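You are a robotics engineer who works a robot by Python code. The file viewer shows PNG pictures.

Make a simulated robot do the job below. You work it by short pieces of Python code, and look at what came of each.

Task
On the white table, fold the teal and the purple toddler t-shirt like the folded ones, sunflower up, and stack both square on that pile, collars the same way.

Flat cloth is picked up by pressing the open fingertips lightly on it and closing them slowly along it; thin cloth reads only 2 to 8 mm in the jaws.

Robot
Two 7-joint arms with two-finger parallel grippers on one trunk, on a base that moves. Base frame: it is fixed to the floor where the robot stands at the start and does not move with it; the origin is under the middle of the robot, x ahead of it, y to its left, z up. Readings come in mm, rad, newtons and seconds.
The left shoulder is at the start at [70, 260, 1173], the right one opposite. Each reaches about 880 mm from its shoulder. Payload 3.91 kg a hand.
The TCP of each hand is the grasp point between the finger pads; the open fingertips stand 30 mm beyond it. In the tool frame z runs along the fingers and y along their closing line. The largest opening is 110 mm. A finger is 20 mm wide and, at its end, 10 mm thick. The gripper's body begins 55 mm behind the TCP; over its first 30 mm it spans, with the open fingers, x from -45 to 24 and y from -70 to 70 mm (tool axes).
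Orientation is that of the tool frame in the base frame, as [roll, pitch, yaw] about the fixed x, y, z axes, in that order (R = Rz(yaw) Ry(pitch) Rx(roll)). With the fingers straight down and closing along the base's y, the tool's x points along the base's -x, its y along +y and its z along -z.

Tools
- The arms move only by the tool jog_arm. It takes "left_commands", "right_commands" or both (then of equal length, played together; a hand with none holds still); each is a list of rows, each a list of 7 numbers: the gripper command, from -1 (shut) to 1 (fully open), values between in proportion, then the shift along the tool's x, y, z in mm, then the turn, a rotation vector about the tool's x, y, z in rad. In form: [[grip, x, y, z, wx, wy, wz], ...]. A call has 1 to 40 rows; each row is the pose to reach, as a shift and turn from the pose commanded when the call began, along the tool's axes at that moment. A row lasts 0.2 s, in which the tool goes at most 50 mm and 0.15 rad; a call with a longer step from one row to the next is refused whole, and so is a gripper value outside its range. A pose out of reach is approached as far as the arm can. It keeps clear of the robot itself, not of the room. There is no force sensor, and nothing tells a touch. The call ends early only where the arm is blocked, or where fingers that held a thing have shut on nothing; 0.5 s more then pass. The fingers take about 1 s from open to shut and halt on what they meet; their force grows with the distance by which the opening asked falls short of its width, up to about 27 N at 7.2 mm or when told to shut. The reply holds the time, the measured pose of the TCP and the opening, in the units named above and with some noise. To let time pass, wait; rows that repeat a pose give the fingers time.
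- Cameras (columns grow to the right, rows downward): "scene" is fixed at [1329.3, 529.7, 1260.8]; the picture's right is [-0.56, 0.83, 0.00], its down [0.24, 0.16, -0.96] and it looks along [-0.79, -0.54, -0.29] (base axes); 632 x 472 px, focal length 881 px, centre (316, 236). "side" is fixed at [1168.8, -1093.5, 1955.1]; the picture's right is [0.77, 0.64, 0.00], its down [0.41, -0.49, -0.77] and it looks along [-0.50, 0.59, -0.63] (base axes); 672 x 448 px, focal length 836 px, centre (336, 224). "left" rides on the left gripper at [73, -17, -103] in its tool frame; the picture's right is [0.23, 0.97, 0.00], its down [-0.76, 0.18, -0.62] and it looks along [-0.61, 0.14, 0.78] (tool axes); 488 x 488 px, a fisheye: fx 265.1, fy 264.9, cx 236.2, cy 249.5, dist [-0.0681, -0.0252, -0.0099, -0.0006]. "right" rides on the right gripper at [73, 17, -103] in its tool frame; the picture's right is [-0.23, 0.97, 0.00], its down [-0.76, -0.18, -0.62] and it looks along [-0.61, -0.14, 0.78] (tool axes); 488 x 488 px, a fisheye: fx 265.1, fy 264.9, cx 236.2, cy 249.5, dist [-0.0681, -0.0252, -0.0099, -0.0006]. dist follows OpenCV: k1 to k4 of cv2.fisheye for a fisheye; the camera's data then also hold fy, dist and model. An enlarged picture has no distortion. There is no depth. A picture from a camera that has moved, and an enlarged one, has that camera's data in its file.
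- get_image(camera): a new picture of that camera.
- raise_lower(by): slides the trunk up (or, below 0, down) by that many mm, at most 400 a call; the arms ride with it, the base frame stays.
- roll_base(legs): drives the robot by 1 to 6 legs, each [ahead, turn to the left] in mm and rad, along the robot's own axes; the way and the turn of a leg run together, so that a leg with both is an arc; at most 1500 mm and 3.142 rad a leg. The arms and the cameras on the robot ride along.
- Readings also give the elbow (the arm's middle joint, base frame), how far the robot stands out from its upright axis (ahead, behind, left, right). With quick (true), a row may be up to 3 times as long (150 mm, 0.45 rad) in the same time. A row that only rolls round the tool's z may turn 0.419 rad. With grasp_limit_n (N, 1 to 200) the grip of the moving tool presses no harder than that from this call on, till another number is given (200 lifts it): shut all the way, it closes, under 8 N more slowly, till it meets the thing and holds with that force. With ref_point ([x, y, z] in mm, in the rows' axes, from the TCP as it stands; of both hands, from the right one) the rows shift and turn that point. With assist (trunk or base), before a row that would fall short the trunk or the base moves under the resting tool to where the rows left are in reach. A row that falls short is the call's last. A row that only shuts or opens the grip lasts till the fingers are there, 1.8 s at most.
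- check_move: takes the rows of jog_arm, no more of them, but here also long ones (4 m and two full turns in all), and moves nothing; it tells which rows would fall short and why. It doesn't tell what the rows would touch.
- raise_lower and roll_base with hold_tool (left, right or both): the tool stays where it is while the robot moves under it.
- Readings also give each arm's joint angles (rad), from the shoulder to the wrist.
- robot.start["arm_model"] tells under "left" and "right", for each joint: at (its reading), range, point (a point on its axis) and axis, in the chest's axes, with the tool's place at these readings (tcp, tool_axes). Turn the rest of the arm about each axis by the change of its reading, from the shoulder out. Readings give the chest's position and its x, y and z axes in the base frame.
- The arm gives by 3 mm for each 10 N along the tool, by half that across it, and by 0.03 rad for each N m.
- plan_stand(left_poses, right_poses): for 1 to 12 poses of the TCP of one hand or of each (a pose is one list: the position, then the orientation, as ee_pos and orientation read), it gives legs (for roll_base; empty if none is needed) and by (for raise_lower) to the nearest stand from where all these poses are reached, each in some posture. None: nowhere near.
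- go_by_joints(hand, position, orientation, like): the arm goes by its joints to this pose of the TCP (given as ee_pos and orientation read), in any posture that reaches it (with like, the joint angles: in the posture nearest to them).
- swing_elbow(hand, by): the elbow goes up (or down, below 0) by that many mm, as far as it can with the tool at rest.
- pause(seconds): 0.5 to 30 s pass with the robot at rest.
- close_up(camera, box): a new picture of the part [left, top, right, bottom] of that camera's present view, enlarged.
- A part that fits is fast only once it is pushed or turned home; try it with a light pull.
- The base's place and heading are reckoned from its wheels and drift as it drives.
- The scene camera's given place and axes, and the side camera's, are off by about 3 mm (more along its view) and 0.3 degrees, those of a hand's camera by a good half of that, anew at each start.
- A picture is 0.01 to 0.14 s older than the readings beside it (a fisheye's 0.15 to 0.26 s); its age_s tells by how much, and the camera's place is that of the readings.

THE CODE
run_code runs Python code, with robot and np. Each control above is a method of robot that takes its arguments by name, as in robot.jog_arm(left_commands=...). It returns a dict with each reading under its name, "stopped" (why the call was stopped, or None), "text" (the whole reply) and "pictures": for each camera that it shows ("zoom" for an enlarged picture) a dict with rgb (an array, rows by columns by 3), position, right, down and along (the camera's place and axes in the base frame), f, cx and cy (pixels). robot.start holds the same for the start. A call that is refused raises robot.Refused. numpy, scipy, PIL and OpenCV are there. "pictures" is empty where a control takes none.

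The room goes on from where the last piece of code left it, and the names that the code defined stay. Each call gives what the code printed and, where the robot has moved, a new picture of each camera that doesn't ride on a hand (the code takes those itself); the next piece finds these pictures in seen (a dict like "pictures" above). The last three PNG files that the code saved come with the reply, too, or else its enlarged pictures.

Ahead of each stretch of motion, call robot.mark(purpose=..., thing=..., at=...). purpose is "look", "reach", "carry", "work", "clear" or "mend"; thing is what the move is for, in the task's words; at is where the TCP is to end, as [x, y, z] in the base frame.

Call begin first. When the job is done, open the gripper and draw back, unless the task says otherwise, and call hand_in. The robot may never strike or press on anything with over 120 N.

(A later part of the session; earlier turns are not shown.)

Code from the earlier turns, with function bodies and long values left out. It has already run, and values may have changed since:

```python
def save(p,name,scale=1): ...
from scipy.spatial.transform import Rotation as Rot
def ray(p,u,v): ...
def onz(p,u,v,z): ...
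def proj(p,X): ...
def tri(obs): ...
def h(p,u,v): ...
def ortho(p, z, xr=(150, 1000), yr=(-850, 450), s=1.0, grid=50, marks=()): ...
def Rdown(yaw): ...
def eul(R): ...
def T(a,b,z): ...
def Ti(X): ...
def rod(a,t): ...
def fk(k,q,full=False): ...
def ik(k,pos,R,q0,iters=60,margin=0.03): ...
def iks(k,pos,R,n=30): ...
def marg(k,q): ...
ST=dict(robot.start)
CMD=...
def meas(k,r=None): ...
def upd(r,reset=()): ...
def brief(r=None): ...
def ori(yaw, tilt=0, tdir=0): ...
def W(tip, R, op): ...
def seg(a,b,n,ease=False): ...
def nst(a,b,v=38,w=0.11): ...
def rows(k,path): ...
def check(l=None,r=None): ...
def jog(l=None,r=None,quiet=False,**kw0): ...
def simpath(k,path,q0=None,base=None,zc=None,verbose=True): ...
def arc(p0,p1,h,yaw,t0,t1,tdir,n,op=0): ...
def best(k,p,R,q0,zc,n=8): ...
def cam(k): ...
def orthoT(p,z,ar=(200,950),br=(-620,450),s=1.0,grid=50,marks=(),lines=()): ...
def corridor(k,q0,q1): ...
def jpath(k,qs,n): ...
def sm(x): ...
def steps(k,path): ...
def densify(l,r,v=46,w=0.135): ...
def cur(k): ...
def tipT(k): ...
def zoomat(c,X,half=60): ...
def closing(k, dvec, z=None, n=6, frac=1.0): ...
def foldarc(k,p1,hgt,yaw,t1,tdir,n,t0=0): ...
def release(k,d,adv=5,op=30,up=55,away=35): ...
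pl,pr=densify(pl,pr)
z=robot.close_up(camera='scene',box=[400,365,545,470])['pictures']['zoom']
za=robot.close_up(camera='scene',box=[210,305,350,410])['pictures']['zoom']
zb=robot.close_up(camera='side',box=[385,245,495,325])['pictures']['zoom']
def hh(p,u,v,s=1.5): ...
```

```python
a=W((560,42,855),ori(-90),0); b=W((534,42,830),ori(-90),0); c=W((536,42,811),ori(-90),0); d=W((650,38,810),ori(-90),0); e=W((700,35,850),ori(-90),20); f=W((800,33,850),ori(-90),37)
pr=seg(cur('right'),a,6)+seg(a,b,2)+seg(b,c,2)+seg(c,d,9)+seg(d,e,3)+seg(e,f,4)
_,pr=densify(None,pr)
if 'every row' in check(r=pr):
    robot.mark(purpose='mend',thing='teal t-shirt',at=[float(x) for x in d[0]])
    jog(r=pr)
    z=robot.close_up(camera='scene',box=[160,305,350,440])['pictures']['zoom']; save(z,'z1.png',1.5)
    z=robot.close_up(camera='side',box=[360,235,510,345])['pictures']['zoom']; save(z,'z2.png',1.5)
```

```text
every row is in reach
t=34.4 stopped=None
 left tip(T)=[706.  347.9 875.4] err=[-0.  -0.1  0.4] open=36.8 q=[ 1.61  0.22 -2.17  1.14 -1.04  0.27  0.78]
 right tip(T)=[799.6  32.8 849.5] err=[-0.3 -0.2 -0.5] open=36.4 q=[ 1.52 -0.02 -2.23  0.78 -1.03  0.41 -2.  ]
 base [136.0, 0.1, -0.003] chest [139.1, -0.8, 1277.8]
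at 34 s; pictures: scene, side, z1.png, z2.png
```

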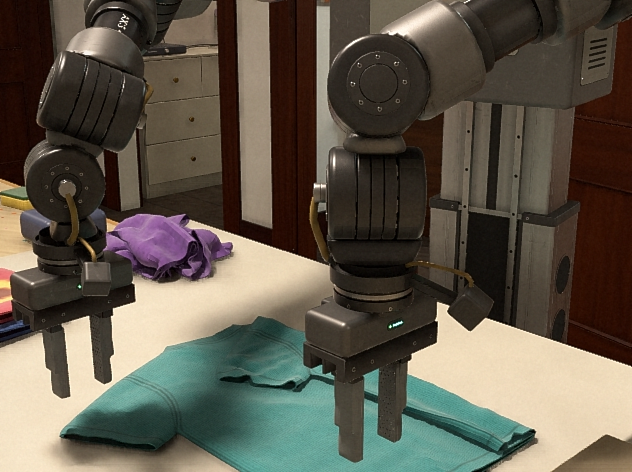

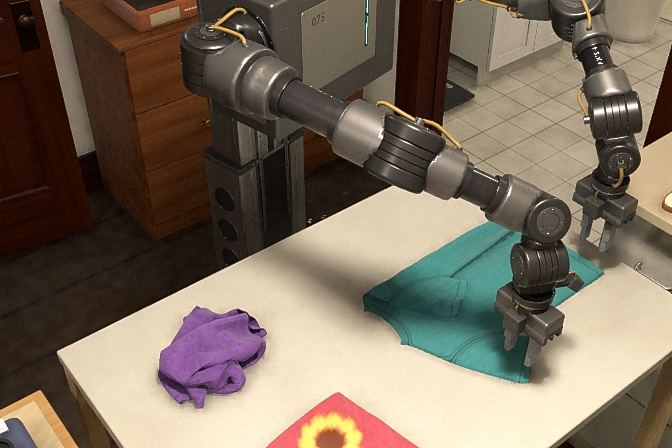

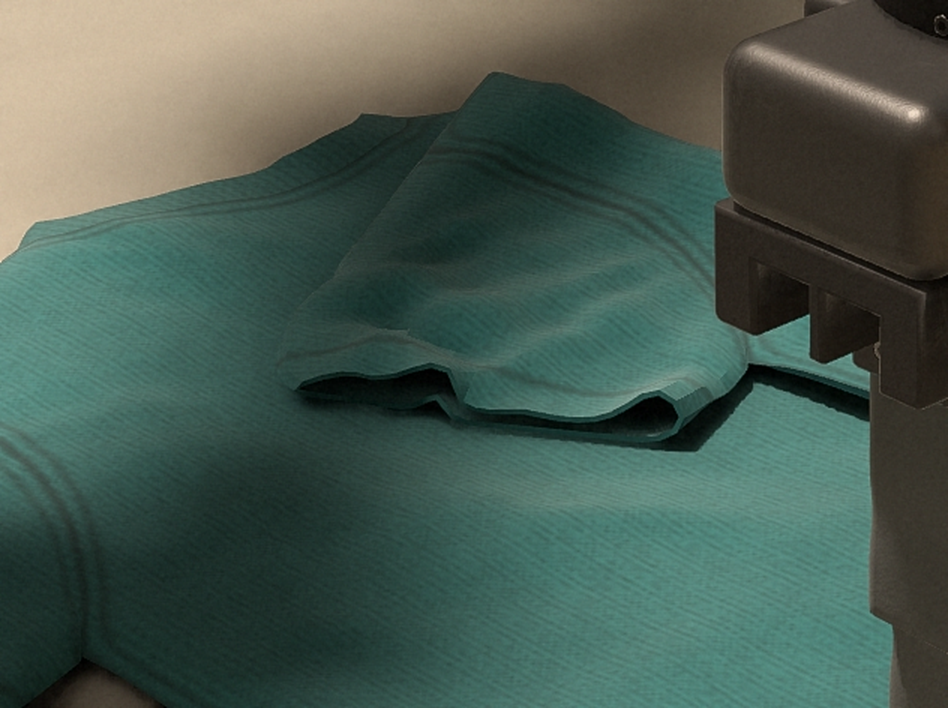

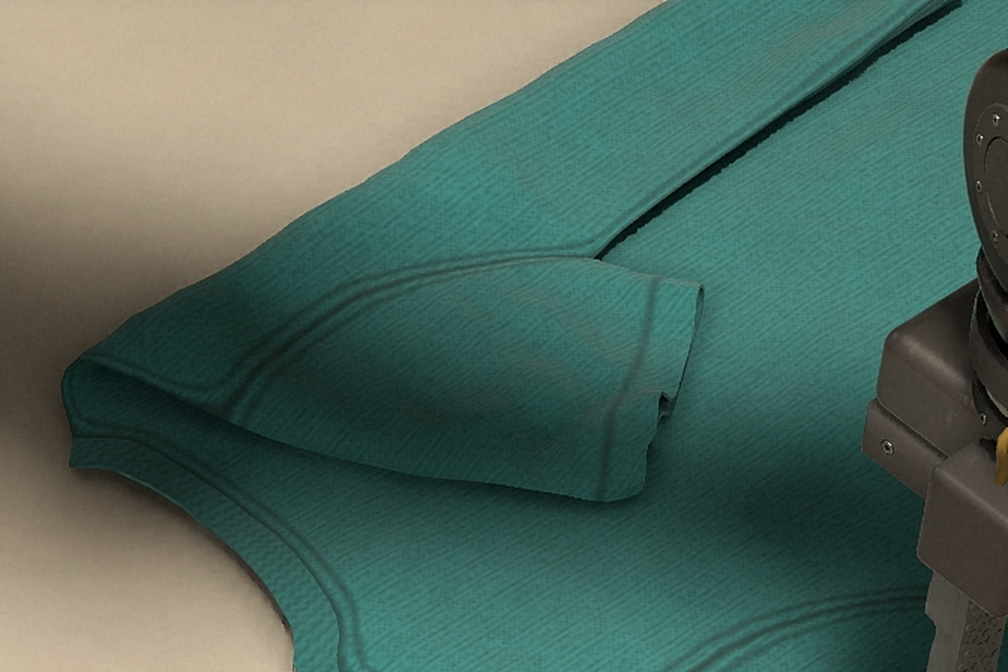

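```python
a=W((711.5,349,812),ori(-90),37); b=W((711.5,349,799.3),ori(-90),37)
pl=seg(cur('left'),a,3)+seg(a,b,2)+[b]
a=W((800,32,812),ori(-90),37); b=W((800,32,799.3),ori(-90),37)
pr=seg(cur('right'),a,3)+seg(a,b,2)+[b]
robot.mark(purpose='reach',thing='teal t-shirt',at=[float(x) for x in b[0]])
jog(pl,pr)
jog(closing('left',(-1,0),799.5,5),closing('right',(-1,0),799.5,5))
zoomat('scene',T(790,32,815),55); save(cam('left'),'l.png',1.5)
```

```text
t=35.7 stopped=None
 left tip(T)=[711.6 349.1 802.1] err=[0.1 0.1 2.8] open=36.8 q=[ 1.45  0.14 -2.21  0.92 -0.96  0.28  0.7 ]
 right tip(T)=[800.1  31.6 802.6] err=[-0.1 -0.4  3.3] open=36.4 q=[ 1.4  -0.08 -2.32  0.6  -0.96  0.47 -2.03]
 base [136.0, 0.1, -0.003] chest [137.4, -0.5, 1278.2]
t=37.2 stopped=None
 left tip(T)=[696.5 348.4 802.2] err=[ 1.2 -0.7  2.7] open=4.0 q=[ 1.47  0.2  -2.18  1.04 -0.96  0.21  0.74]
 right tip(T)=[785.2  32.1 802.5] err=[ 1.5 -0.4  3. ] open=3.4 q=[ 1.43 -0.01 -2.24  0.78 -0.97  0.34 -1.98]
 base [136.0, 0.1, -0.003] chest [138.5, -0.8, 1277.9]
at 37 s; pictures: scene, side, l.png
```

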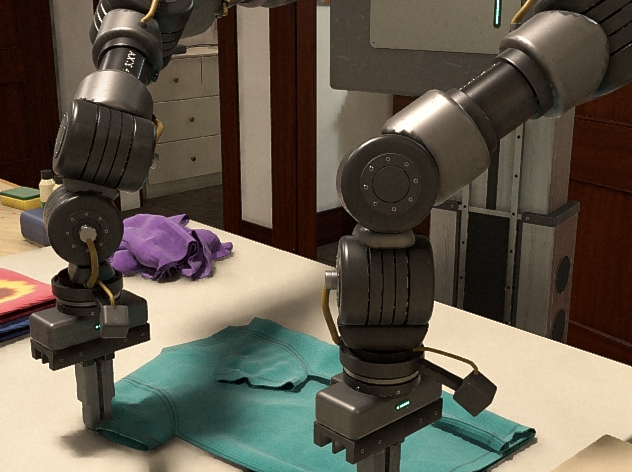

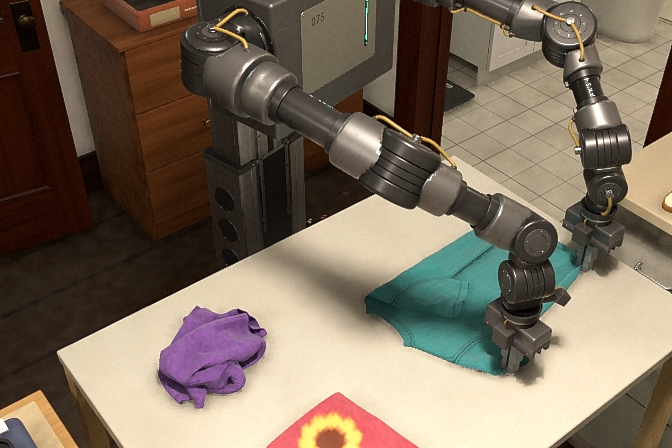

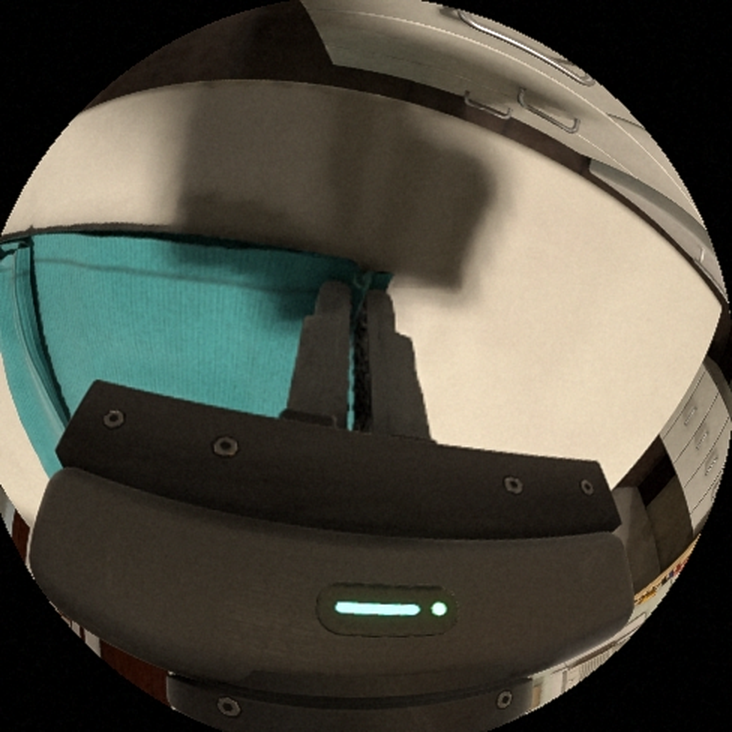

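```python
pl=foldarc('left',(611,349,815),30,-90,33,0,16); pr=foldarc('right',(518,33,823),102,-90,24,0,16)
pl,pr=densify(pl,pr)
if 'every row' in check(pl,pr):
    robot.mark(purpose='work',thing='teal t-shirt',at=[float(x) for x in pr[-1][0]])
    res=jog(pl,pr)
    sdp=cam('side'); orthoT(sdp,811,(400,760),(-150,430),1.8,grid=25).save('o1.png')
    orthoT(cam('left'),808,(420,780),(230,440),2.5,grid=25).save('o2.png'); zoomat('scene',T(540,60,820),100)
```

```text
every row is in reach
t=40.9 stopped=None
 left tip(T)=[610.9 349.2 814.8] err=[-0.1  0.3 -0.3] open=4.0 q=[ 1.39  0.63 -2.18  1.93 -0.49 -0.83  0.75]
 right tip(T)=[518.2  32.6 822.4] err=[ 0.2 -0.3 -0.6] open=3.4 q=[ 1.48 -0.25 -2.33  2.09 -1.35 -0.66 -0.49]
 base [136.0, 0.1, -0.003] chest [139.6, -0.5, 1280.5]
at 41 s; pictures: scene, side, o1.png, o2.png
```

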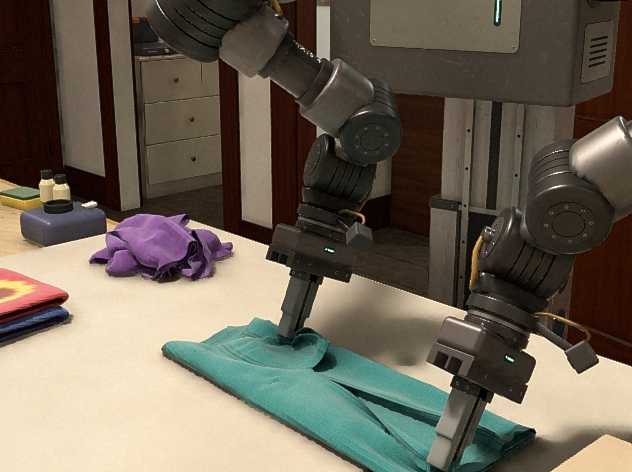

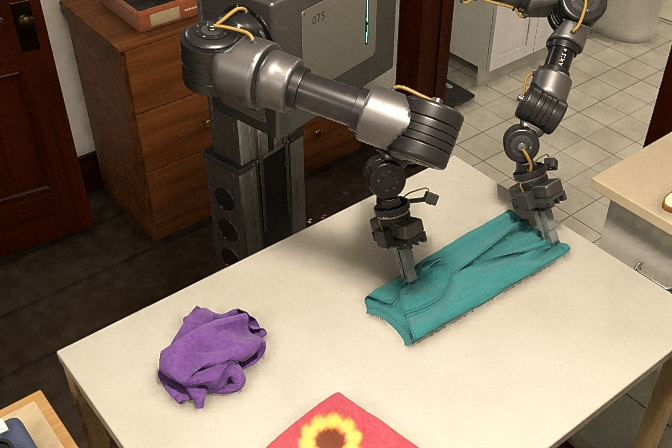

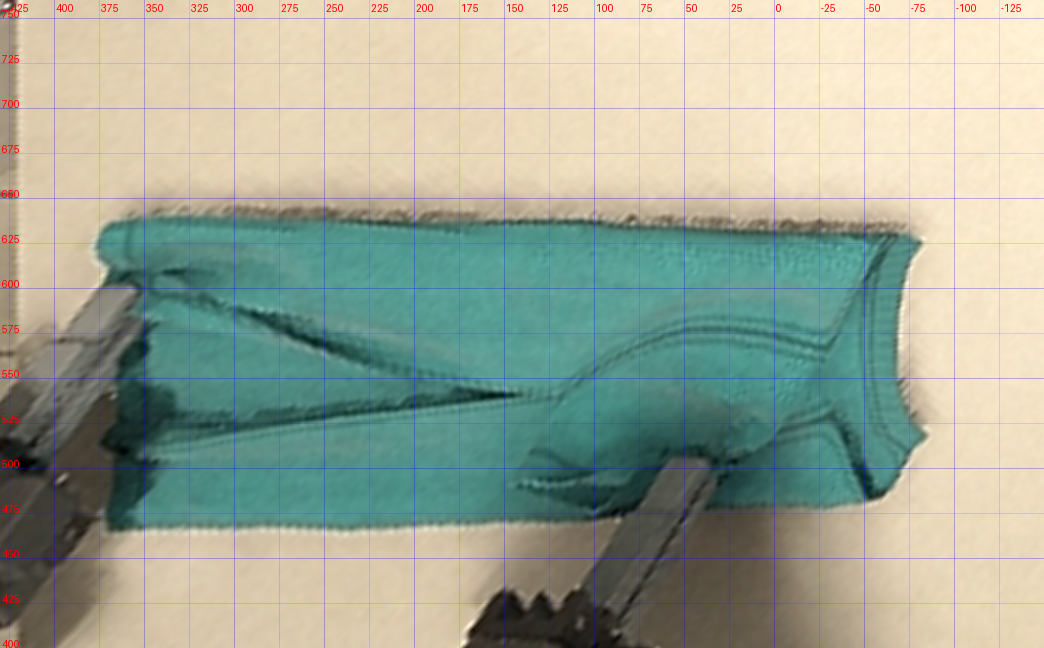

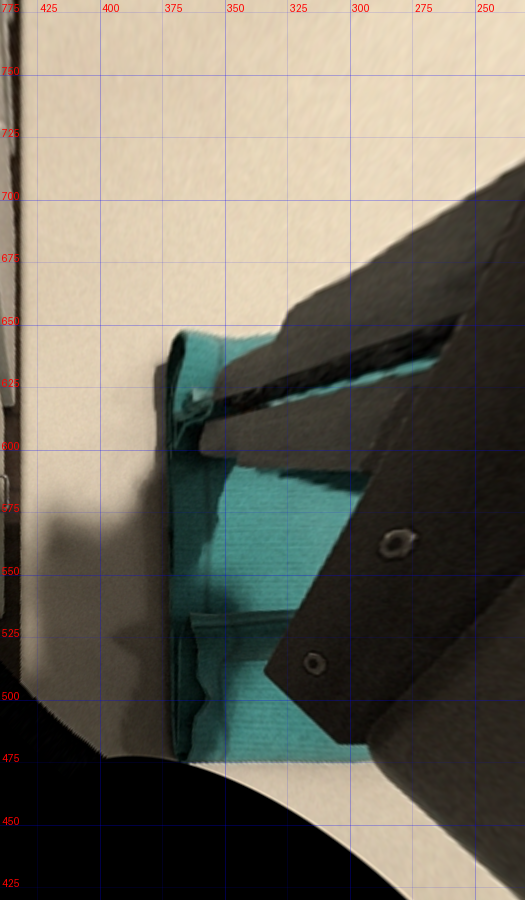

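```python
z=robot.close_up(camera='scene',box=[150,290,370,440])['pictures']['zoom']; save(z,'z1.png',1.5)
z=robot.close_up(camera='side',box=[355,245,505,350])['pictures']['zoom']; save(z,'z2.png',1.5)
save(cam('right'),'r.png',1.8)
```

```text
at 41 s; pictures: z1.png, z2.png, r.png
```

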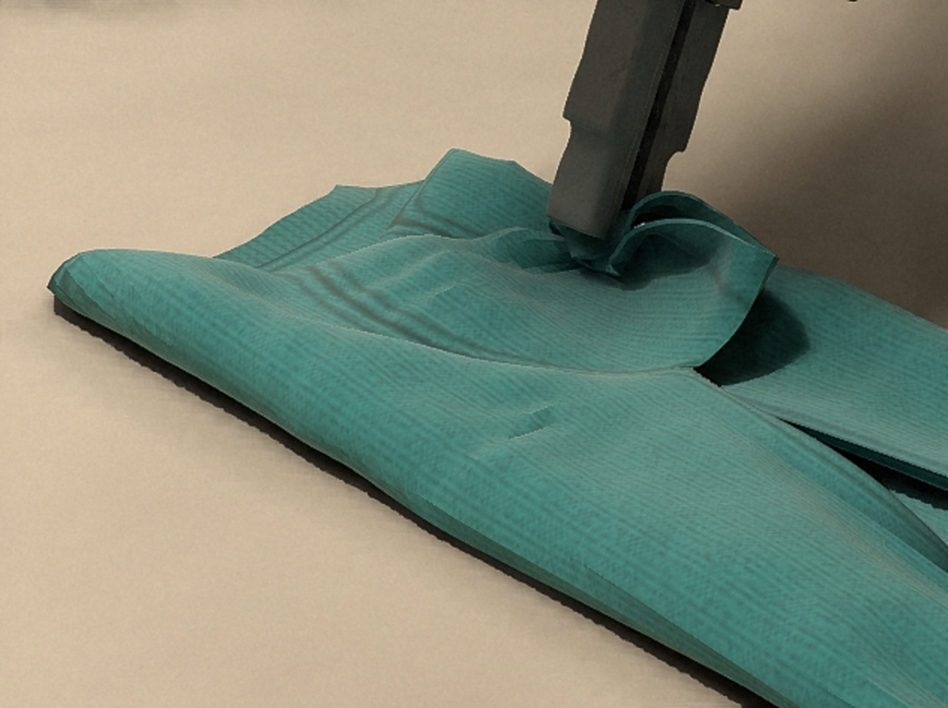

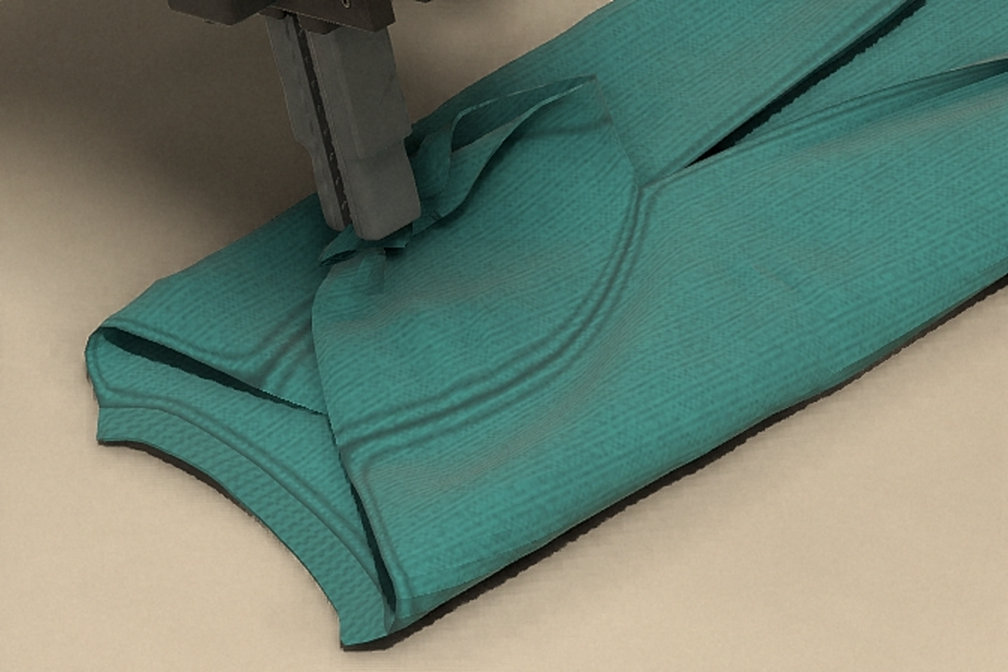

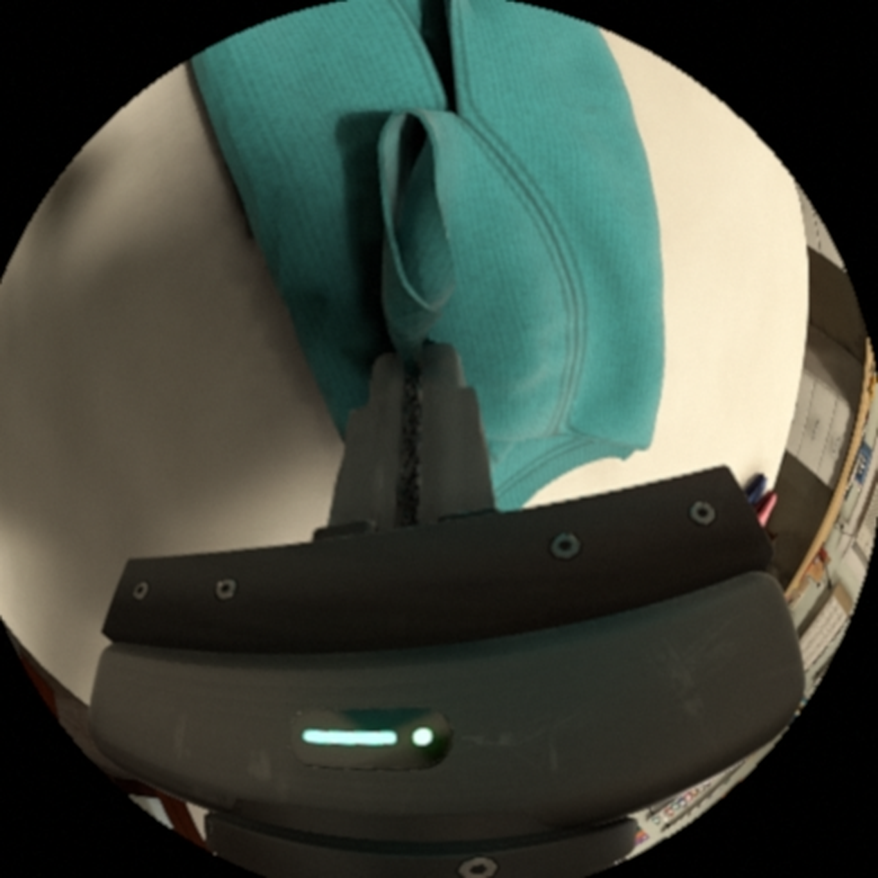

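```python
R4=cam('right')
for z in (808,813):
    print(z,[Ti(onz(R4,u/1.8,v/1.8,z))[:2].round(0).tolist() for u,v in [(648,447),(663,300),(640,120),(603,33),(345,440),(280,285),(190,62),(627,459)]])
za=robot.close_up(camera='scene',box=[150,290,370,440])['pictures']['zoom'];zb=robot.close_up(camera='side',box=[355,245,505,350])['pictures']['zoom']
for n,o in {'nearcollar':[hh(za,336,186),hh(zb,98,440)],'near corner top':[hh(za,455,150),hh(zb,103,328)],'armpit':[hh(za,696,368),hh(zb,642,187),(R4,458/1.8,112/1.8)],'far corner':[hh(za,52,288),hh(zb,388,635),(R4,648/1.8,447/1.8)]}.items():
    X,e=tri(o); print(n,Ti(X).round(0),e)
```

```text
808 [[642.0, -76.0], [650.0, 14.0], [650.0, 109.0], [649.0, 167.0], [487.0, 12.0], [486.0, 73.0], [478.0, 170.0], [624.0, -75.0]]
813 [[637.0, -70.0], [644.0, 17.0], [644.0, 109.0], [643.0, 165.0], [487.0, 15.0], [485.0, 74.0], [478.0, 167.0], [619.0, -69.0]]
nearcollar [517. -82. 806.] [0.3, 0.3]
near corner top [490. -58. 818.] [0.0, 0.0]
armpit [548. 113. 821.] [0.9, 1.0, 1.2]
far corner [634. -69. 813.] [1.7, 1.9, 2.4]
at 41 s; pictures: 109_zoom.png, 110_zoom.png
```

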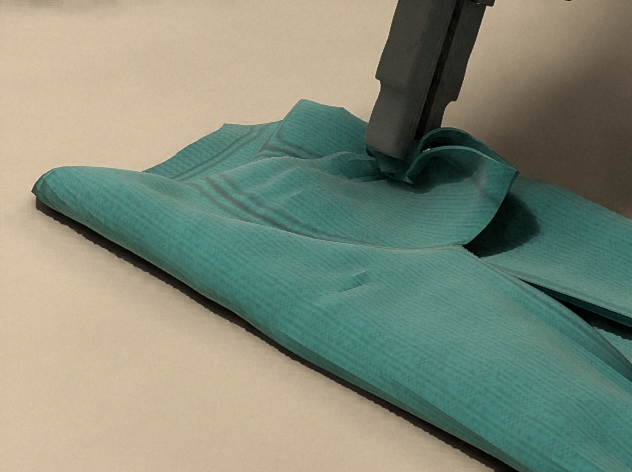

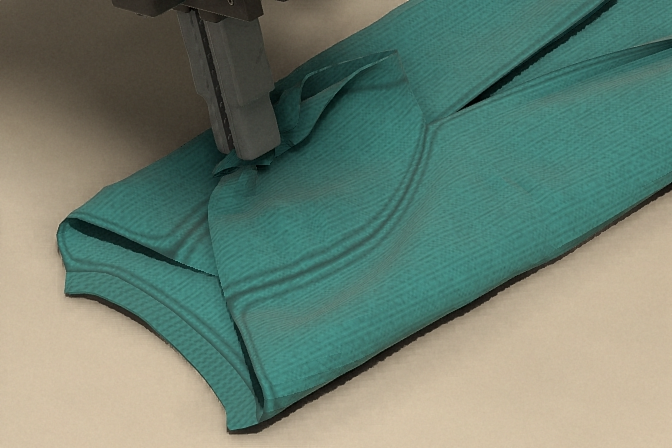

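```python
def curve(k,keys,yaw,tdir,n,op=0):
    # keys: (a,b,z,tilt); smooth curve through the present tip and the keys
    from scipy.interpolate import PchipInterpolator
    K=np.array(keys,float); f=PchipInterpolator(np.arange(len(K)),K,axis=0)
    return [W(v[:3],ori(yaw,v[3],tdir),op) for v in f(np.linspace(0,len(K)-1,n+1)[1:])]
pr=curve('right',[(518,33,823,24),(560,33,880,18),(625,33,918,10),(672,33,915,6),(640,33,905,12),(590,33,872,20),(554,33,826,26)],-90,0,20)
pl=curve('left',[(611,349,815,33),(622,349,828,26),(642,349,838,18),(658,349,838,14),(645,349,836,20),(629,349,828,28),(616,349,815,33)],-90,0,20)
pl,pr=densify(pl,pr)
if 'every row' in check(pl,pr):
    robot.mark(purpose='mend',thing='teal t-shirt',at=[float(x) for x in pr[-1][0]])
    res=jog(pl,pr)
    sdp=cam('side'); orthoT(sdp,811,(400,760),(-150,430),1.8,grid=25).save('o1.png')
    orthoT(cam('right'),812,(420,780),(-110,260),2.5,grid=25).save('o2.png')
    z=robot.close_up(camera='scene',box=[130,290,370,450])['pictures']['zoom']; save(z,'z1.png',1.5)
```

```text
every row is in reach
t=45.7 stopped=None
 left tip(T)=[615.9 349.2 815. ] err=[-0.   0.1  0. ] open=4.0 q=[ 1.38  0.63 -2.14  1.92 -0.52 -0.82  0.76]
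 right tip(T)=[553.1  32.9 825. ] err=[-0.8  0.1 -1. ] open=3.3 q=[ 1.49 -0.17 -2.3   2.04 -1.33 -0.67 -0.62]
 base [136.0, 0.1, -0.003] chest [139.6, -0.6, 1278.2]
at 46 s; pictures: scene, side, o1.png, o2.png, z1.png
```

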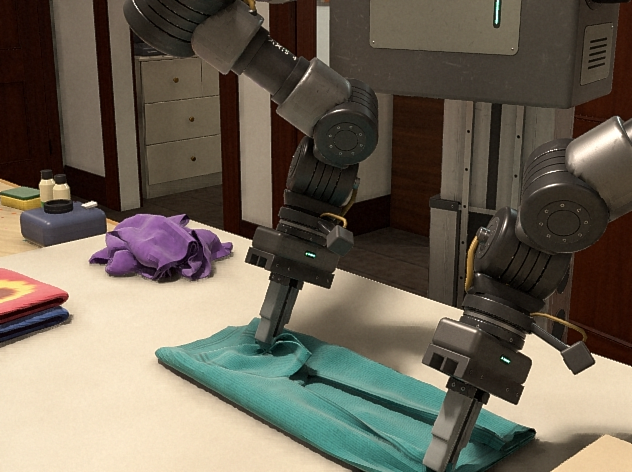

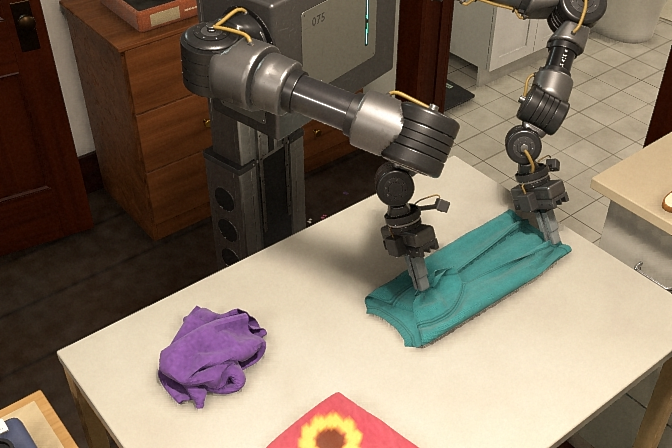

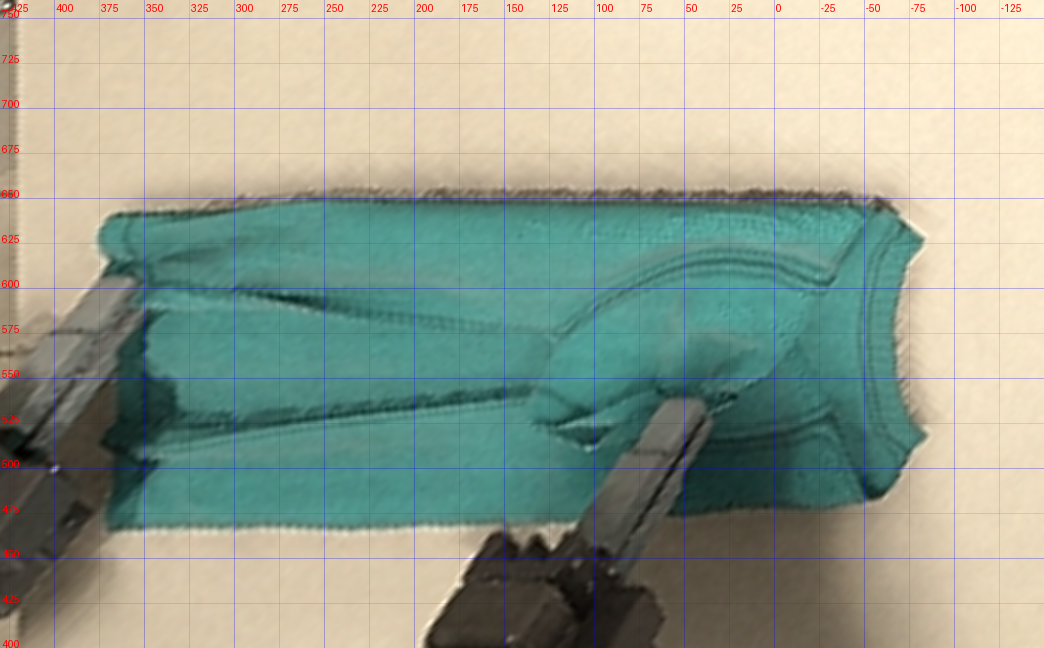

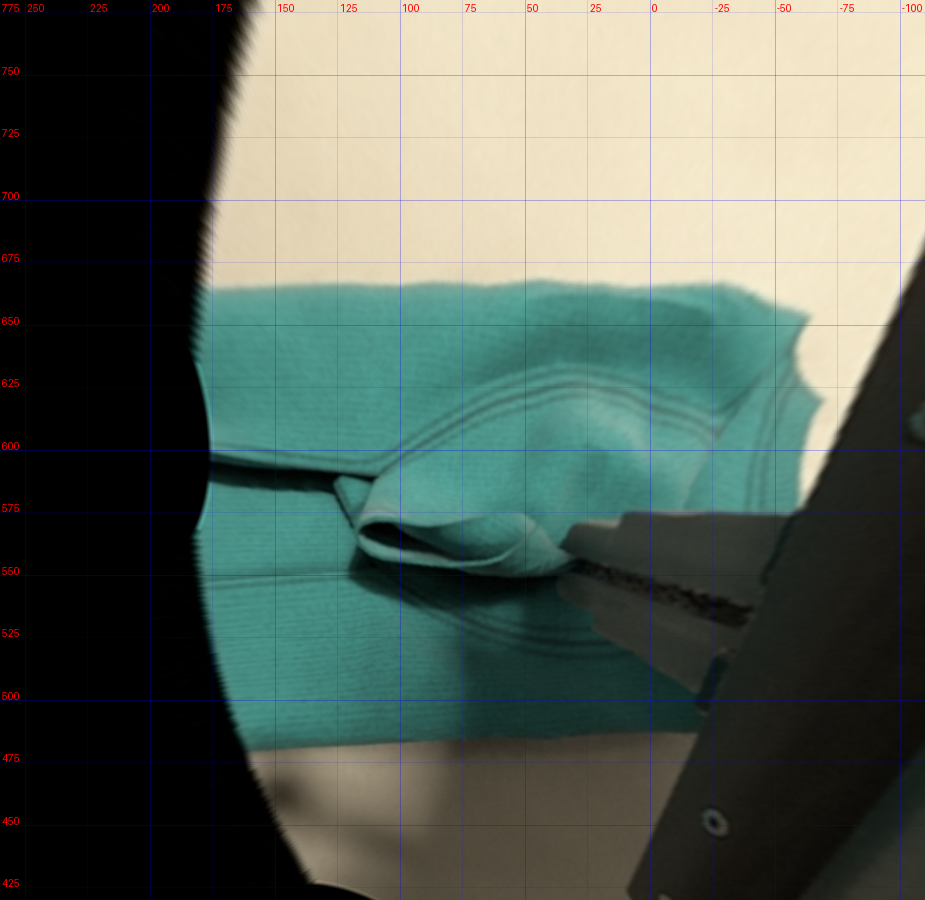

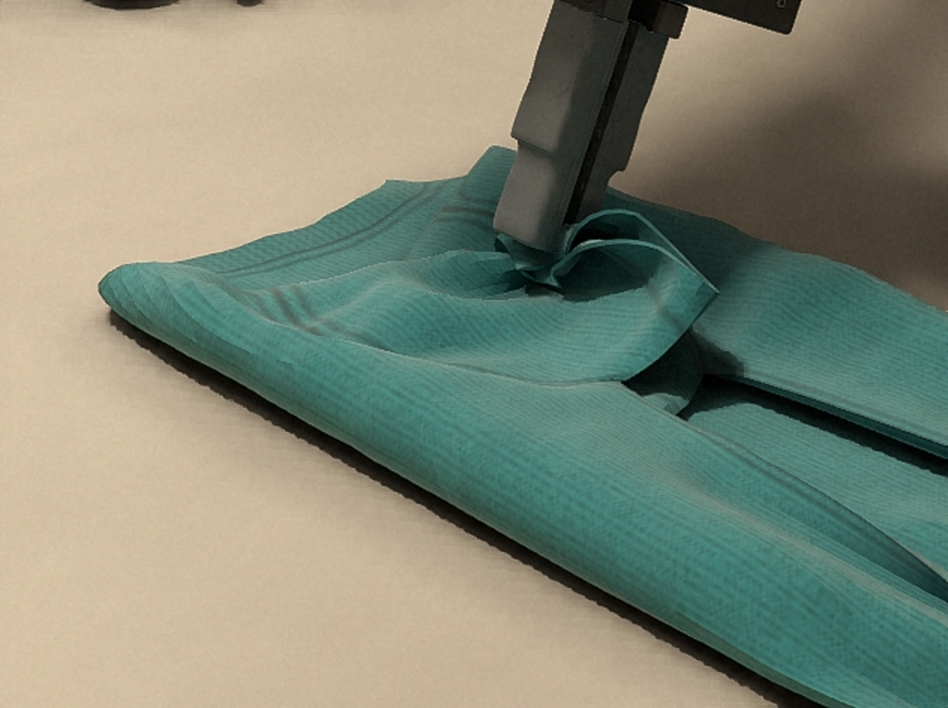

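```python
def keys(k,ws,ns):
    out=[];prev=cur(k)
    for w,n in zip(ws,ns): out+=seg(prev,w,n); prev=w
    return out
pr=keys('right',[W((548,33,826),ori(-90,26,0),0),W((543,33,829),ori(-90,20,0),24),W((543,33,829),ori(-90,16,0),24),W((528,35,824),ori(-90,4,0),24),W((500,37,826),ori(-90),24),W((500,50,880),ori(-90),30)],[1,2,1,3,3,3])
pl=keys('left',[W((612,349,815),ori(-90,33,0),0),W((607,349,820),ori(-90,26,0),24),W((607,349,819),ori(-90,20,0),24),W((592,349,814),ori(-90,4,0),24),W((570,349,814),ori(-90),24),W((555,349,880),ori(-90),30)],[1,2,1,3,3,3])
pl,pr=densify(pl,pr)
if 'every row' in check(pl,pr):
    robot.mark(purpose='clear',thing='teal t-shirt',at=[float(x) for x in pr[-1][0]])
    res=jog(pl,pr)
    sdp=cam('side'); orthoT(sdp,811,(400,760),(-150,430),1.8,grid=25).save('o1.png')
    orthoT(cam('left'),808,(420,780),(230,440),2.5,grid=25).save('o2.png')
    z=robot.close_up(camera='scene',box=[130,220,560,472])['pictures']['zoom']; save(z,'z1.png',2)
```

```text
every row is in reach
t=48.8 stopped=None
 left tip(T)=[555.  348.9 879.3] err=[-0.  -0.1 -0.7] open=31.0 q=[ 1.63  0.52 -2.07  1.88 -1.1  -0.09  1.12]
 right tip(T)=[499.8  49.5 879.4] err=[-0.3 -0.5 -0.6] open=30.3 q=[ 1.61  0.03 -2.05  2.08 -1.13 -0.19 -0.94]
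 base [136.0, 0.1, -0.003] chest [139.4, -0.2, 1277.6]
at 49 s; pictures: scene, side, o1.png, o2.png, z1.png
```

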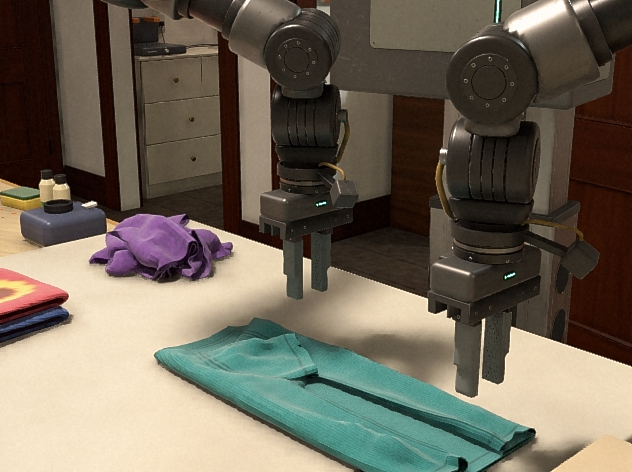

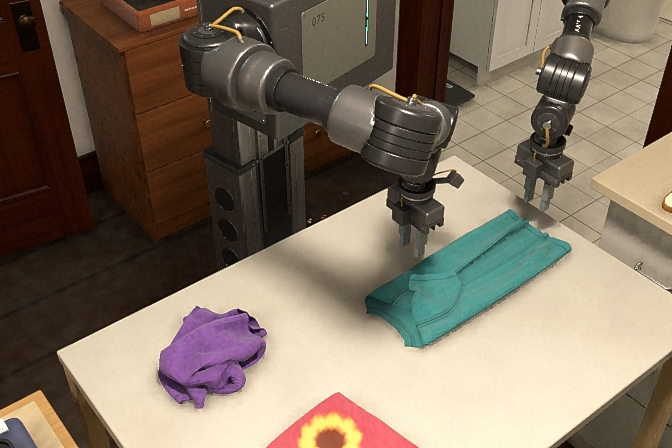

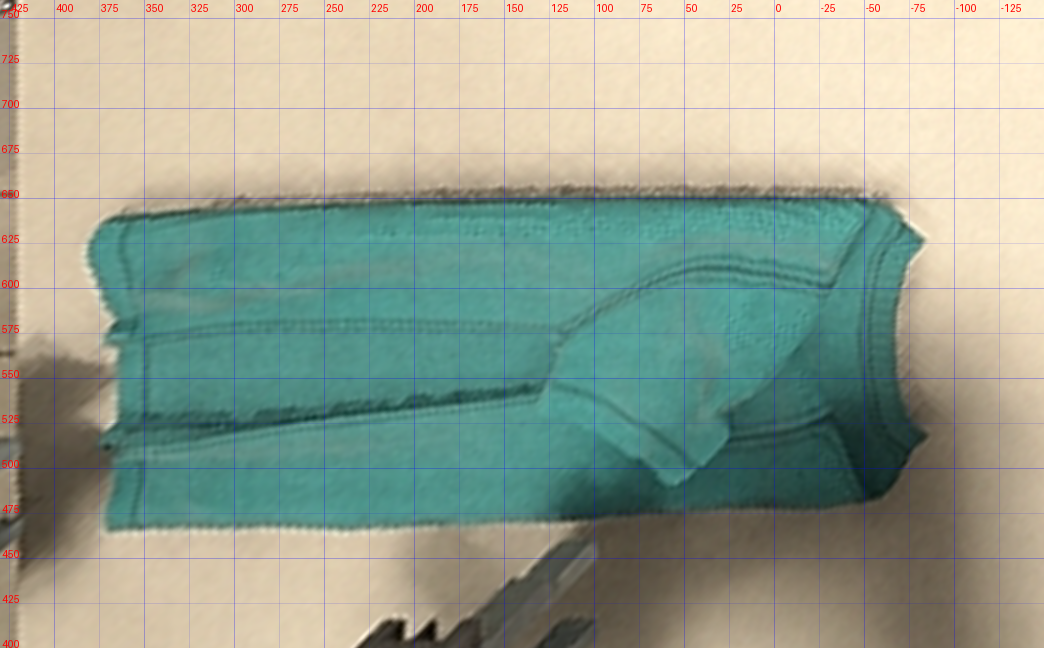

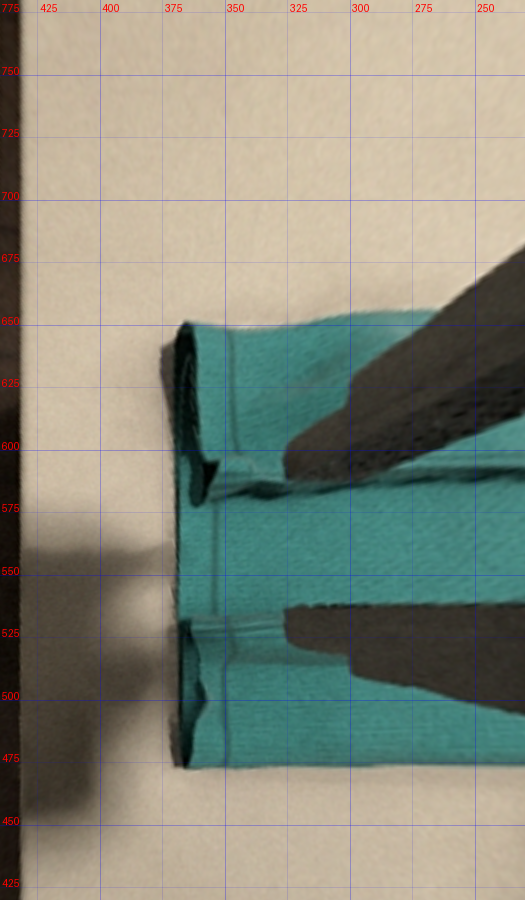

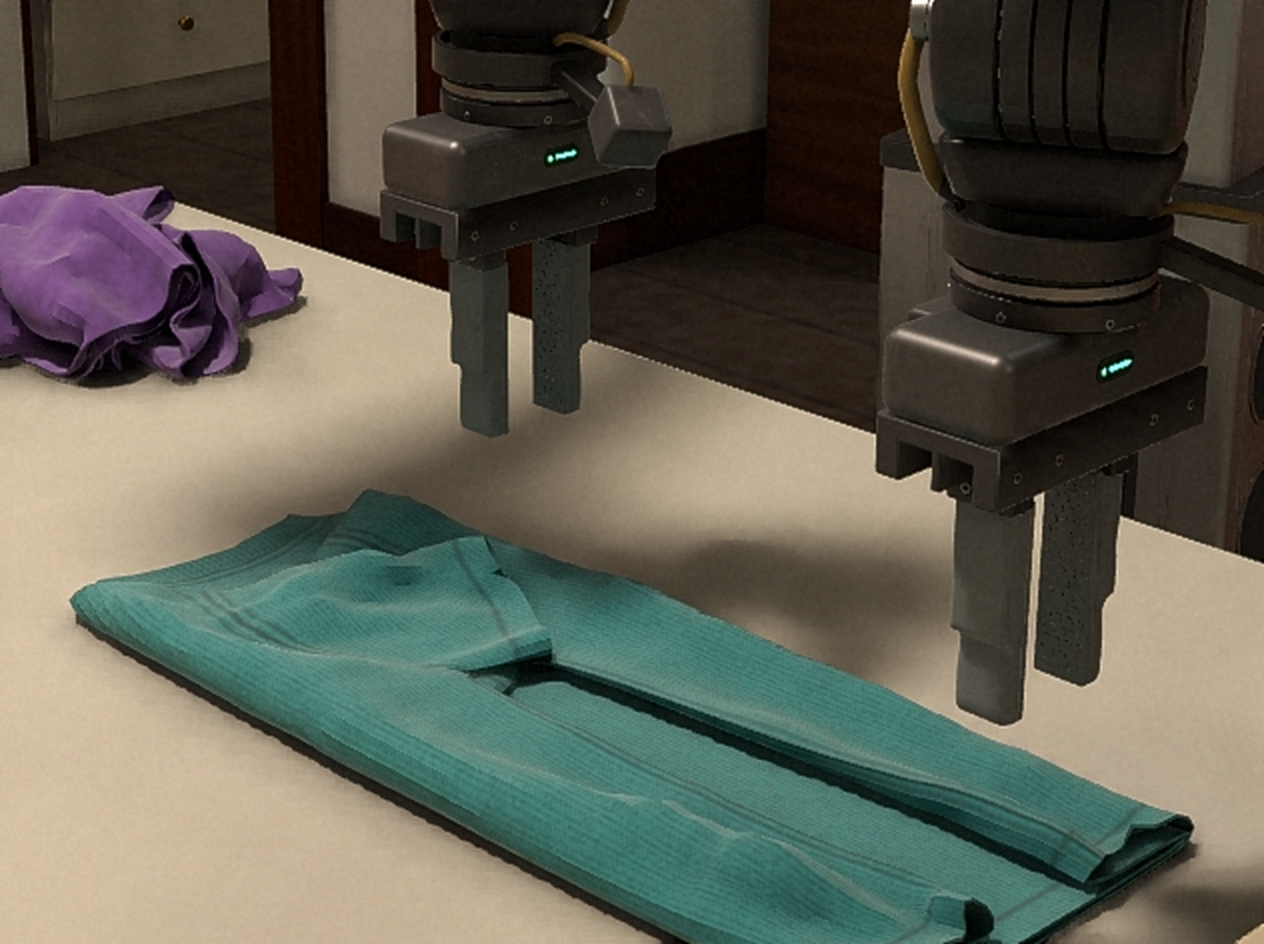

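```python
def ori2(yaw,ta=0,tb=0):
    t=np.hypot(ta,tb)
    return ori(yaw,t,np.degrees(np.arctan2(tb,ta))) if t>1e-6 else ori(yaw)
def pch(K,n):
    from scipy.interpolate import PchipInterpolator
    K=np.array(K,float); f=PchipInterpolator(np.arange(len(K)),K,axis=0)
    return f(np.linspace(0,len(K)-1,n+1)[1:])
def P7(K,n):  # keys: a,b,z,yaw,ta,tb,op
    return [W(v[:3],ori2(v[3],v[4],v[5]),v[6]) for v in pch(K,n)]
def asif(path,dh,dx=0,dz=0):
    # the poses as they would stand to the robot after it went dx ahead and turned by dh
    o=np.array(ST['chest position'])*[1,1,0]; Rz=Rot.from_euler('z',-dh).as_matrix(); hd=ST['robot x, y, heading'][2]
    f=np.array([np.cos(hd),np.sin(hd),0])
    return [(o+Rz@(p-o-dx*f)-[0,0,dz],Rz@R,op) for p,R,op in path]
KL1=[(497,335,803,-180,5,-6,0),(498,305,868,-180,6,-14,0),(500,245,940,-180,7,-20,0),(502,175,985,-180,8,-24,0),(504,105,975,-180,8,-24,0)]
KR1=[(626,335,803,-180,-5,-6,0),(627,305,868,-180,-6,4,0),(629,245,940,-180,-7,12,0),(631,175,985,-180,-8,20,0),(633,105,975,-180,-8,24,0)]
KL2=[KL1[-1],(506,55,935,-180,8,-8,0),(508,12,880,-180,8,10,0),(509,-18,832,-180,8,20,0)]
KR2=[KR1[-1],(635,55,935,-180,-8,24,0),(637,12,880,-180,-8,24,0),(638,-18,832,-180,-8,24,0)]
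A_l,A_r,B_l,B_r=P7(KL1,12),P7(KR1,12),P7(KL2,9),P7(KR2,9)
bx=[139,0]
for h1 in (0.22,0.30,0.38):
    print('h1',h1); simpath('left',A_l[:1]*3+A_l,[1.6,0.3,-2.1,1.9,-1.1,0,0],bx+[h1]); simpath('right',A_r[:1]*3+A_r,[1.6,0,-2.1,1.5,-1.1,0,0.5],bx+[h1])
for h2 in (-0.25,-0.35,-0.45):
    print('h2',h2); simpath('left',A_l[-1:]*3+B_l,[1.6,0.3,-2.1,1.9,-1.1,0,0],bx+[h2]); simpath('right',A_r[-1:]*3+B_r,[1.6,0,-2.1,1.5,-1.1,0,0.5],bx+[h2])
```

```text
h1 0.22
left max err 0.1 mm 0.000 rad, min margin 0.41 bad [] q0 [ 1.5   0.37 -2.12  1.85 -0.85 -0.2  -0.6 ] qend [ 1.62  0.08 -1.77  2.04 -0.95 -0.16 -0.09]
right max err 18.5 mm 0.055 rad, min margin 0.03 bad [0, 1, 2, 3] q0 [ 1.55 -0.37 -2.54  0.87 -0.68  0.63  0.39] qend [ 1.77  0.65 -2.03  2.02 -0.76  0.06  0.21]
h1 0.3
left max err 0.1 mm 0.001 rad, min margin 0.41 bad [] q0 [ 1.5   0.28 -2.11  1.77 -0.85 -0.15 -0.64] qend [ 1.61  0.   -1.76  1.97 -0.95 -0.11 -0.16]
right max err 0.2 mm 0.000 rad, min margin 0.05 bad [] q0 [ 1.43 -0.35 -2.3   0.61 -1.06  0.55  0.06] qend [ 1.63  0.8  -1.8   2.09 -0.95 -0.01  0.2 ]
h1 0.38
left max err 0.0 mm 0.000 rad, min margin 0.33 bad [] q0 [ 1.5   0.18 -2.1   1.68 -0.86 -0.1  -0.69] qend [ 1.61 -0.07 -1.75  1.89 -0.95 -0.07 -0.22]
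right max err 0.2 mm 0.001 rad, min margin 0.23 bad [] q0 [ 1.47 -0.17 -2.19  0.85 -1.06  0.4   0.15] qend [ 1.65  0.92 -1.83  2.17 -0.94 -0.03  0.23]
h2 -0.25
left max err 16.1 mm 0.066 rad, min margin 0.03 bad [10, 11] q0 [ 1.75  0.48 -1.99  2.48 -0.88 -0.45  0.3 ] qend [ 1.44 -0.37 -2.06  1.53 -1.44 -0.1   0.42]
right max err 0.0 mm 0.000 rad, min margin 0.41 bad [] q0 [ 1.69  0.01 -1.9   1.47 -0.84  0.33 -0.05] qend [ 1.43  0.25 -1.99  1.44 -0.77  0.21 -0.39]
h2 -0.35
left max err 16.8 mm 0.029 rad, min margin 0.03 bad [0, 1, 2, 3] q0 [ 2.03  0.38 -2.54  2.48 -0.33 -0.48  0.19] qend [ 1.46 -0.37 -2.11  1.56 -1.44 -0.05  0.53]
right max err 0.0 mm 0.000 rad, min margin 0.27 bad [] q0 [ 1.68 -0.13 -1.91  1.33 -0.85  0.41 -0.12] qend [ 1.42  0.1  -2.    1.3  -0.79  0.29 -0.44]
h2 -0.45
left max err 36.2 mm 0.064 rad, min margin 0.03 bad [0, 1, 2, 3, 4] q0 [ 1.99  0.53 -2.54  2.48 -0.39 -0.46  0.16] qend [ 1.58 -0.36 -2.27  1.7  -1.22  0.05  0.7 ]
right max err 0.1 mm 0.000 rad, min margin 0.13 bad [] q0 [ 1.68 -0.27 -1.93  1.18 -0.86  0.49 -0.2 ] qend [ 1.42 -0.06 -2.02  1.15 -0.82  0.37 -0.51]
at 49 s; pictures: none, as the robot has not moved
```

```python
KL1=[(497,335,803,-180,5,-6,0),(498,305,868,-180,6,-10,0),(500,245,940,-180,7,-12,0),(502,175,980,-180,8,-13,0),(504,105,970,-180,8,-13,0)]
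KR1=[(626,335,803,-180,-5,-6,0),(627,305,868,-180,-6,4,0),(629,245,940,-180,-7,12,0),(631,175,980,-180,-8,20,0),(633,105,970,-180,-8,22,0)]
KL2=[KL1[-1],(506,55,935,-180,8,-6,0),(508,12,880,-180,8,6,0),(509,-18,832,-180,8,14,0)]
KR2=[KR1[-1],(635,55,935,-180,-8,22,0),(637,12,880,-180,-8,22,0),(638,-18,832,-180,-8,22,0)]
A_l,A_r,B_l,B_r=P7(KL1,12),P7(KR1,12),P7(KL2,9),P7(KR2,9)
h1,h2=0.36,-0.35
simpath('left',A_l[:1]*3+A_l,[1.6,0.3,-2.1,1.9,-1.1,0,0],bx+[h1]); simpath('left',A_l[-1:]*3+B_l,[1.6,0.3,-2.1,1.9,-1.1,0,0],bx+[h2])
gl=W((497,353,800),ori2(-180,5,-6),40); gr=W((626,353,800),ori2(-180,-5,-6),40)
gl2=W((497,353,850),ori2(-180,5,-6),40); gr2=W((626,353,850),ori2(-180,-5,-6),40)
l=asif([gl2,gl]+A_l,h1)+asif([A_l[-1]]+B_l,h2); r=asif([gr2,gr]+A_r,h1)+asif([A_r[-1]]+B_r,h2)
check(l,r)
```

```text
left max err 0.0 mm 0.000 rad, min margin 0.20 bad [] q0 [ 1.51  0.19 -2.11  1.71 -0.87 -0.13 -0.66] qend [ 1.7  -0.2  -1.8   1.87 -1.05 -0.07 -0.08]
left max err 8.2 mm 0.015 rad, min margin 0.03 bad [0, 1, 2] q0 [ 2.11  0.11 -2.54  2.48 -0.44 -0.44  0.5 ] qend [ 1.57 -0.36 -2.22  1.7  -1.21 -0.05  0.62]
right hand would fall short: row 2 (row 2: joint 2, 3 at its end (1 is at the shoulder); short by 33.0 mm and 0.0 rad; another posture of the arm reaches the last pose; with assist the robot looks for a place from which the rows are in reach)
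at 49 s; pictures: scene, side
```

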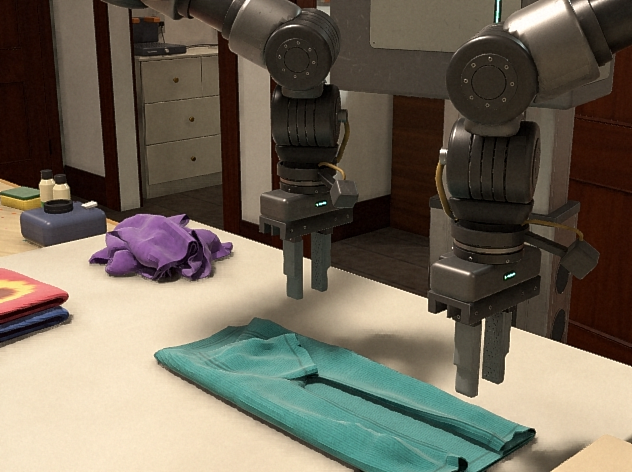

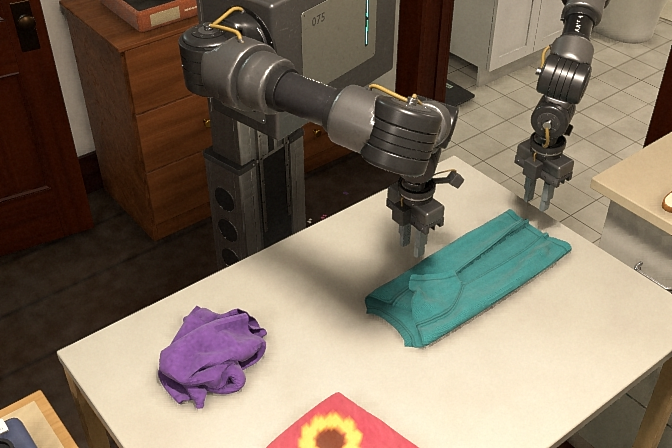

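```python
KL1=[(497,335,803,-180,5,-6,0),(498,305,868,-180,3,-10,0),(500,250,935,-180,0,-12,0),(502,190,975,-180,-3,-14,0),(504,130,975,-180,-5,-15,0)]
KR1=[(626,335,803,-180,-5,-6,0),(627,305,868,-180,-8,4,0),(629,250,935,-180,-12,14,0),(631,190,975,-180,-16,22,0),(633,130,975,-180,-18,27,0)]
KL2=[KL1[-1],(506,65,938,-180,-2,-8,0),(508,15,882,-180,3,5,0),(509,-18,832,-180,6,14,0)]
KR2=[KR1[-1],(635,65,938,-180,-15,25,0),(637,15,882,-180,-10,23,0),(638,-18,832,-180,-7,22,0)]
A_l,A_r,B_l,B_r=P7(KL1,12),P7(KR1,12),P7(KL2,9),P7(KR2,9)
for h1,h2 in ((0.44,-0.33),(0.48,-0.33)):
    simpath('left',A_l[:1]*3+A_l,[1.6,0.3,-2.1,1.9,-1.1,0,0],bx+[h1]); simpath('left',A_l[-1:]*3+B_l,[1.6,0.3,-2.1,1.9,-1.1,0,0],bx+[h2])
    simpath('right',[gr]*3+A_r,[1.6,0,-2.1,1.5,-1.1,0,0.5],bx+[h1]); simpath('right',A_r[-1:]*3+B_r,[1.6,0,-2.1,1.5,-1.1,0,0.5],bx+[h2])
    l=asif([gl2,gl]+A_l,h1)+asif([A_l[-1]]+B_l,h2); r=asif([gr2,gr]+A_r,h1)+asif([A_r[-1]]+B_r,h2)
    check(l,r)
```

```text
left max err 0.0 mm 0.000 rad, min margin 0.15 bad [] q0 [ 1.51  0.08 -2.1   1.61 -0.89 -0.06 -0.71] qend [ 1.7  -0.25 -1.8   1.6  -1.08  0.29 -0.32]
left max err 0.0 mm 0.000 rad, min margin 0.06 bad [] q0 [ 1.76  0.59 -1.93  2.41 -1.01 -0.08  0.31] qend [ 1.54 -0.35 -2.17  1.66 -1.25 -0.04  0.55]
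right max err 0.1 mm 0.000 rad, min margin 0.10 bad [] q0 [ 1.37 -0.3  -2.39  0.52 -1.07  0.62  0.09] qend [ 1.56  0.99 -1.75  2.06 -0.9   0.15  0.15]
right max err 0.1 mm 0.000 rad, min margin 0.20 bad [] q0 [ 1.64 -0.2  -1.94  1.1  -0.86  0.67 -0.19] qend [ 1.44  0.11 -2.01  1.34 -0.8   0.24 -0.41]
every row is in reach
left max err 0.0 mm 0.000 rad, min margin 0.10 bad [] q0 [ 1.51  0.03 -2.1   1.56 -0.89 -0.03 -0.73] qend [ 1.7  -0.3  -1.8   1.56 -1.09  0.31 -0.36]
left max err 0.0 mm 0.000 rad, min margin 0.06 bad [] q0 [ 1.76  0.59 -1.93  2.41 -1.01 -0.08  0.31] qend [ 1.54 -0.35 -2.17  1.66 -1.25 -0.04  0.55]
right max err 0.1 mm 0.000 rad, min margin 0.20 bad [] q0 [ 1.4  -0.2  -2.29  0.67 -1.08  0.5   0.12] qend [ 1.57  1.06 -1.78  2.1  -0.88  0.14  0.16]
right max err 0.1 mm 0.000 rad, min margin 0.20 bad [] q0 [ 1.64 -0.2  -1.94  1.1  -0.86  0.67 -0.19] qend [ 1.44  0.11 -2.01  1.34 -0.8   0.24 -0.41]
every row is in reach
at 49 s; pictures: scene, side
```

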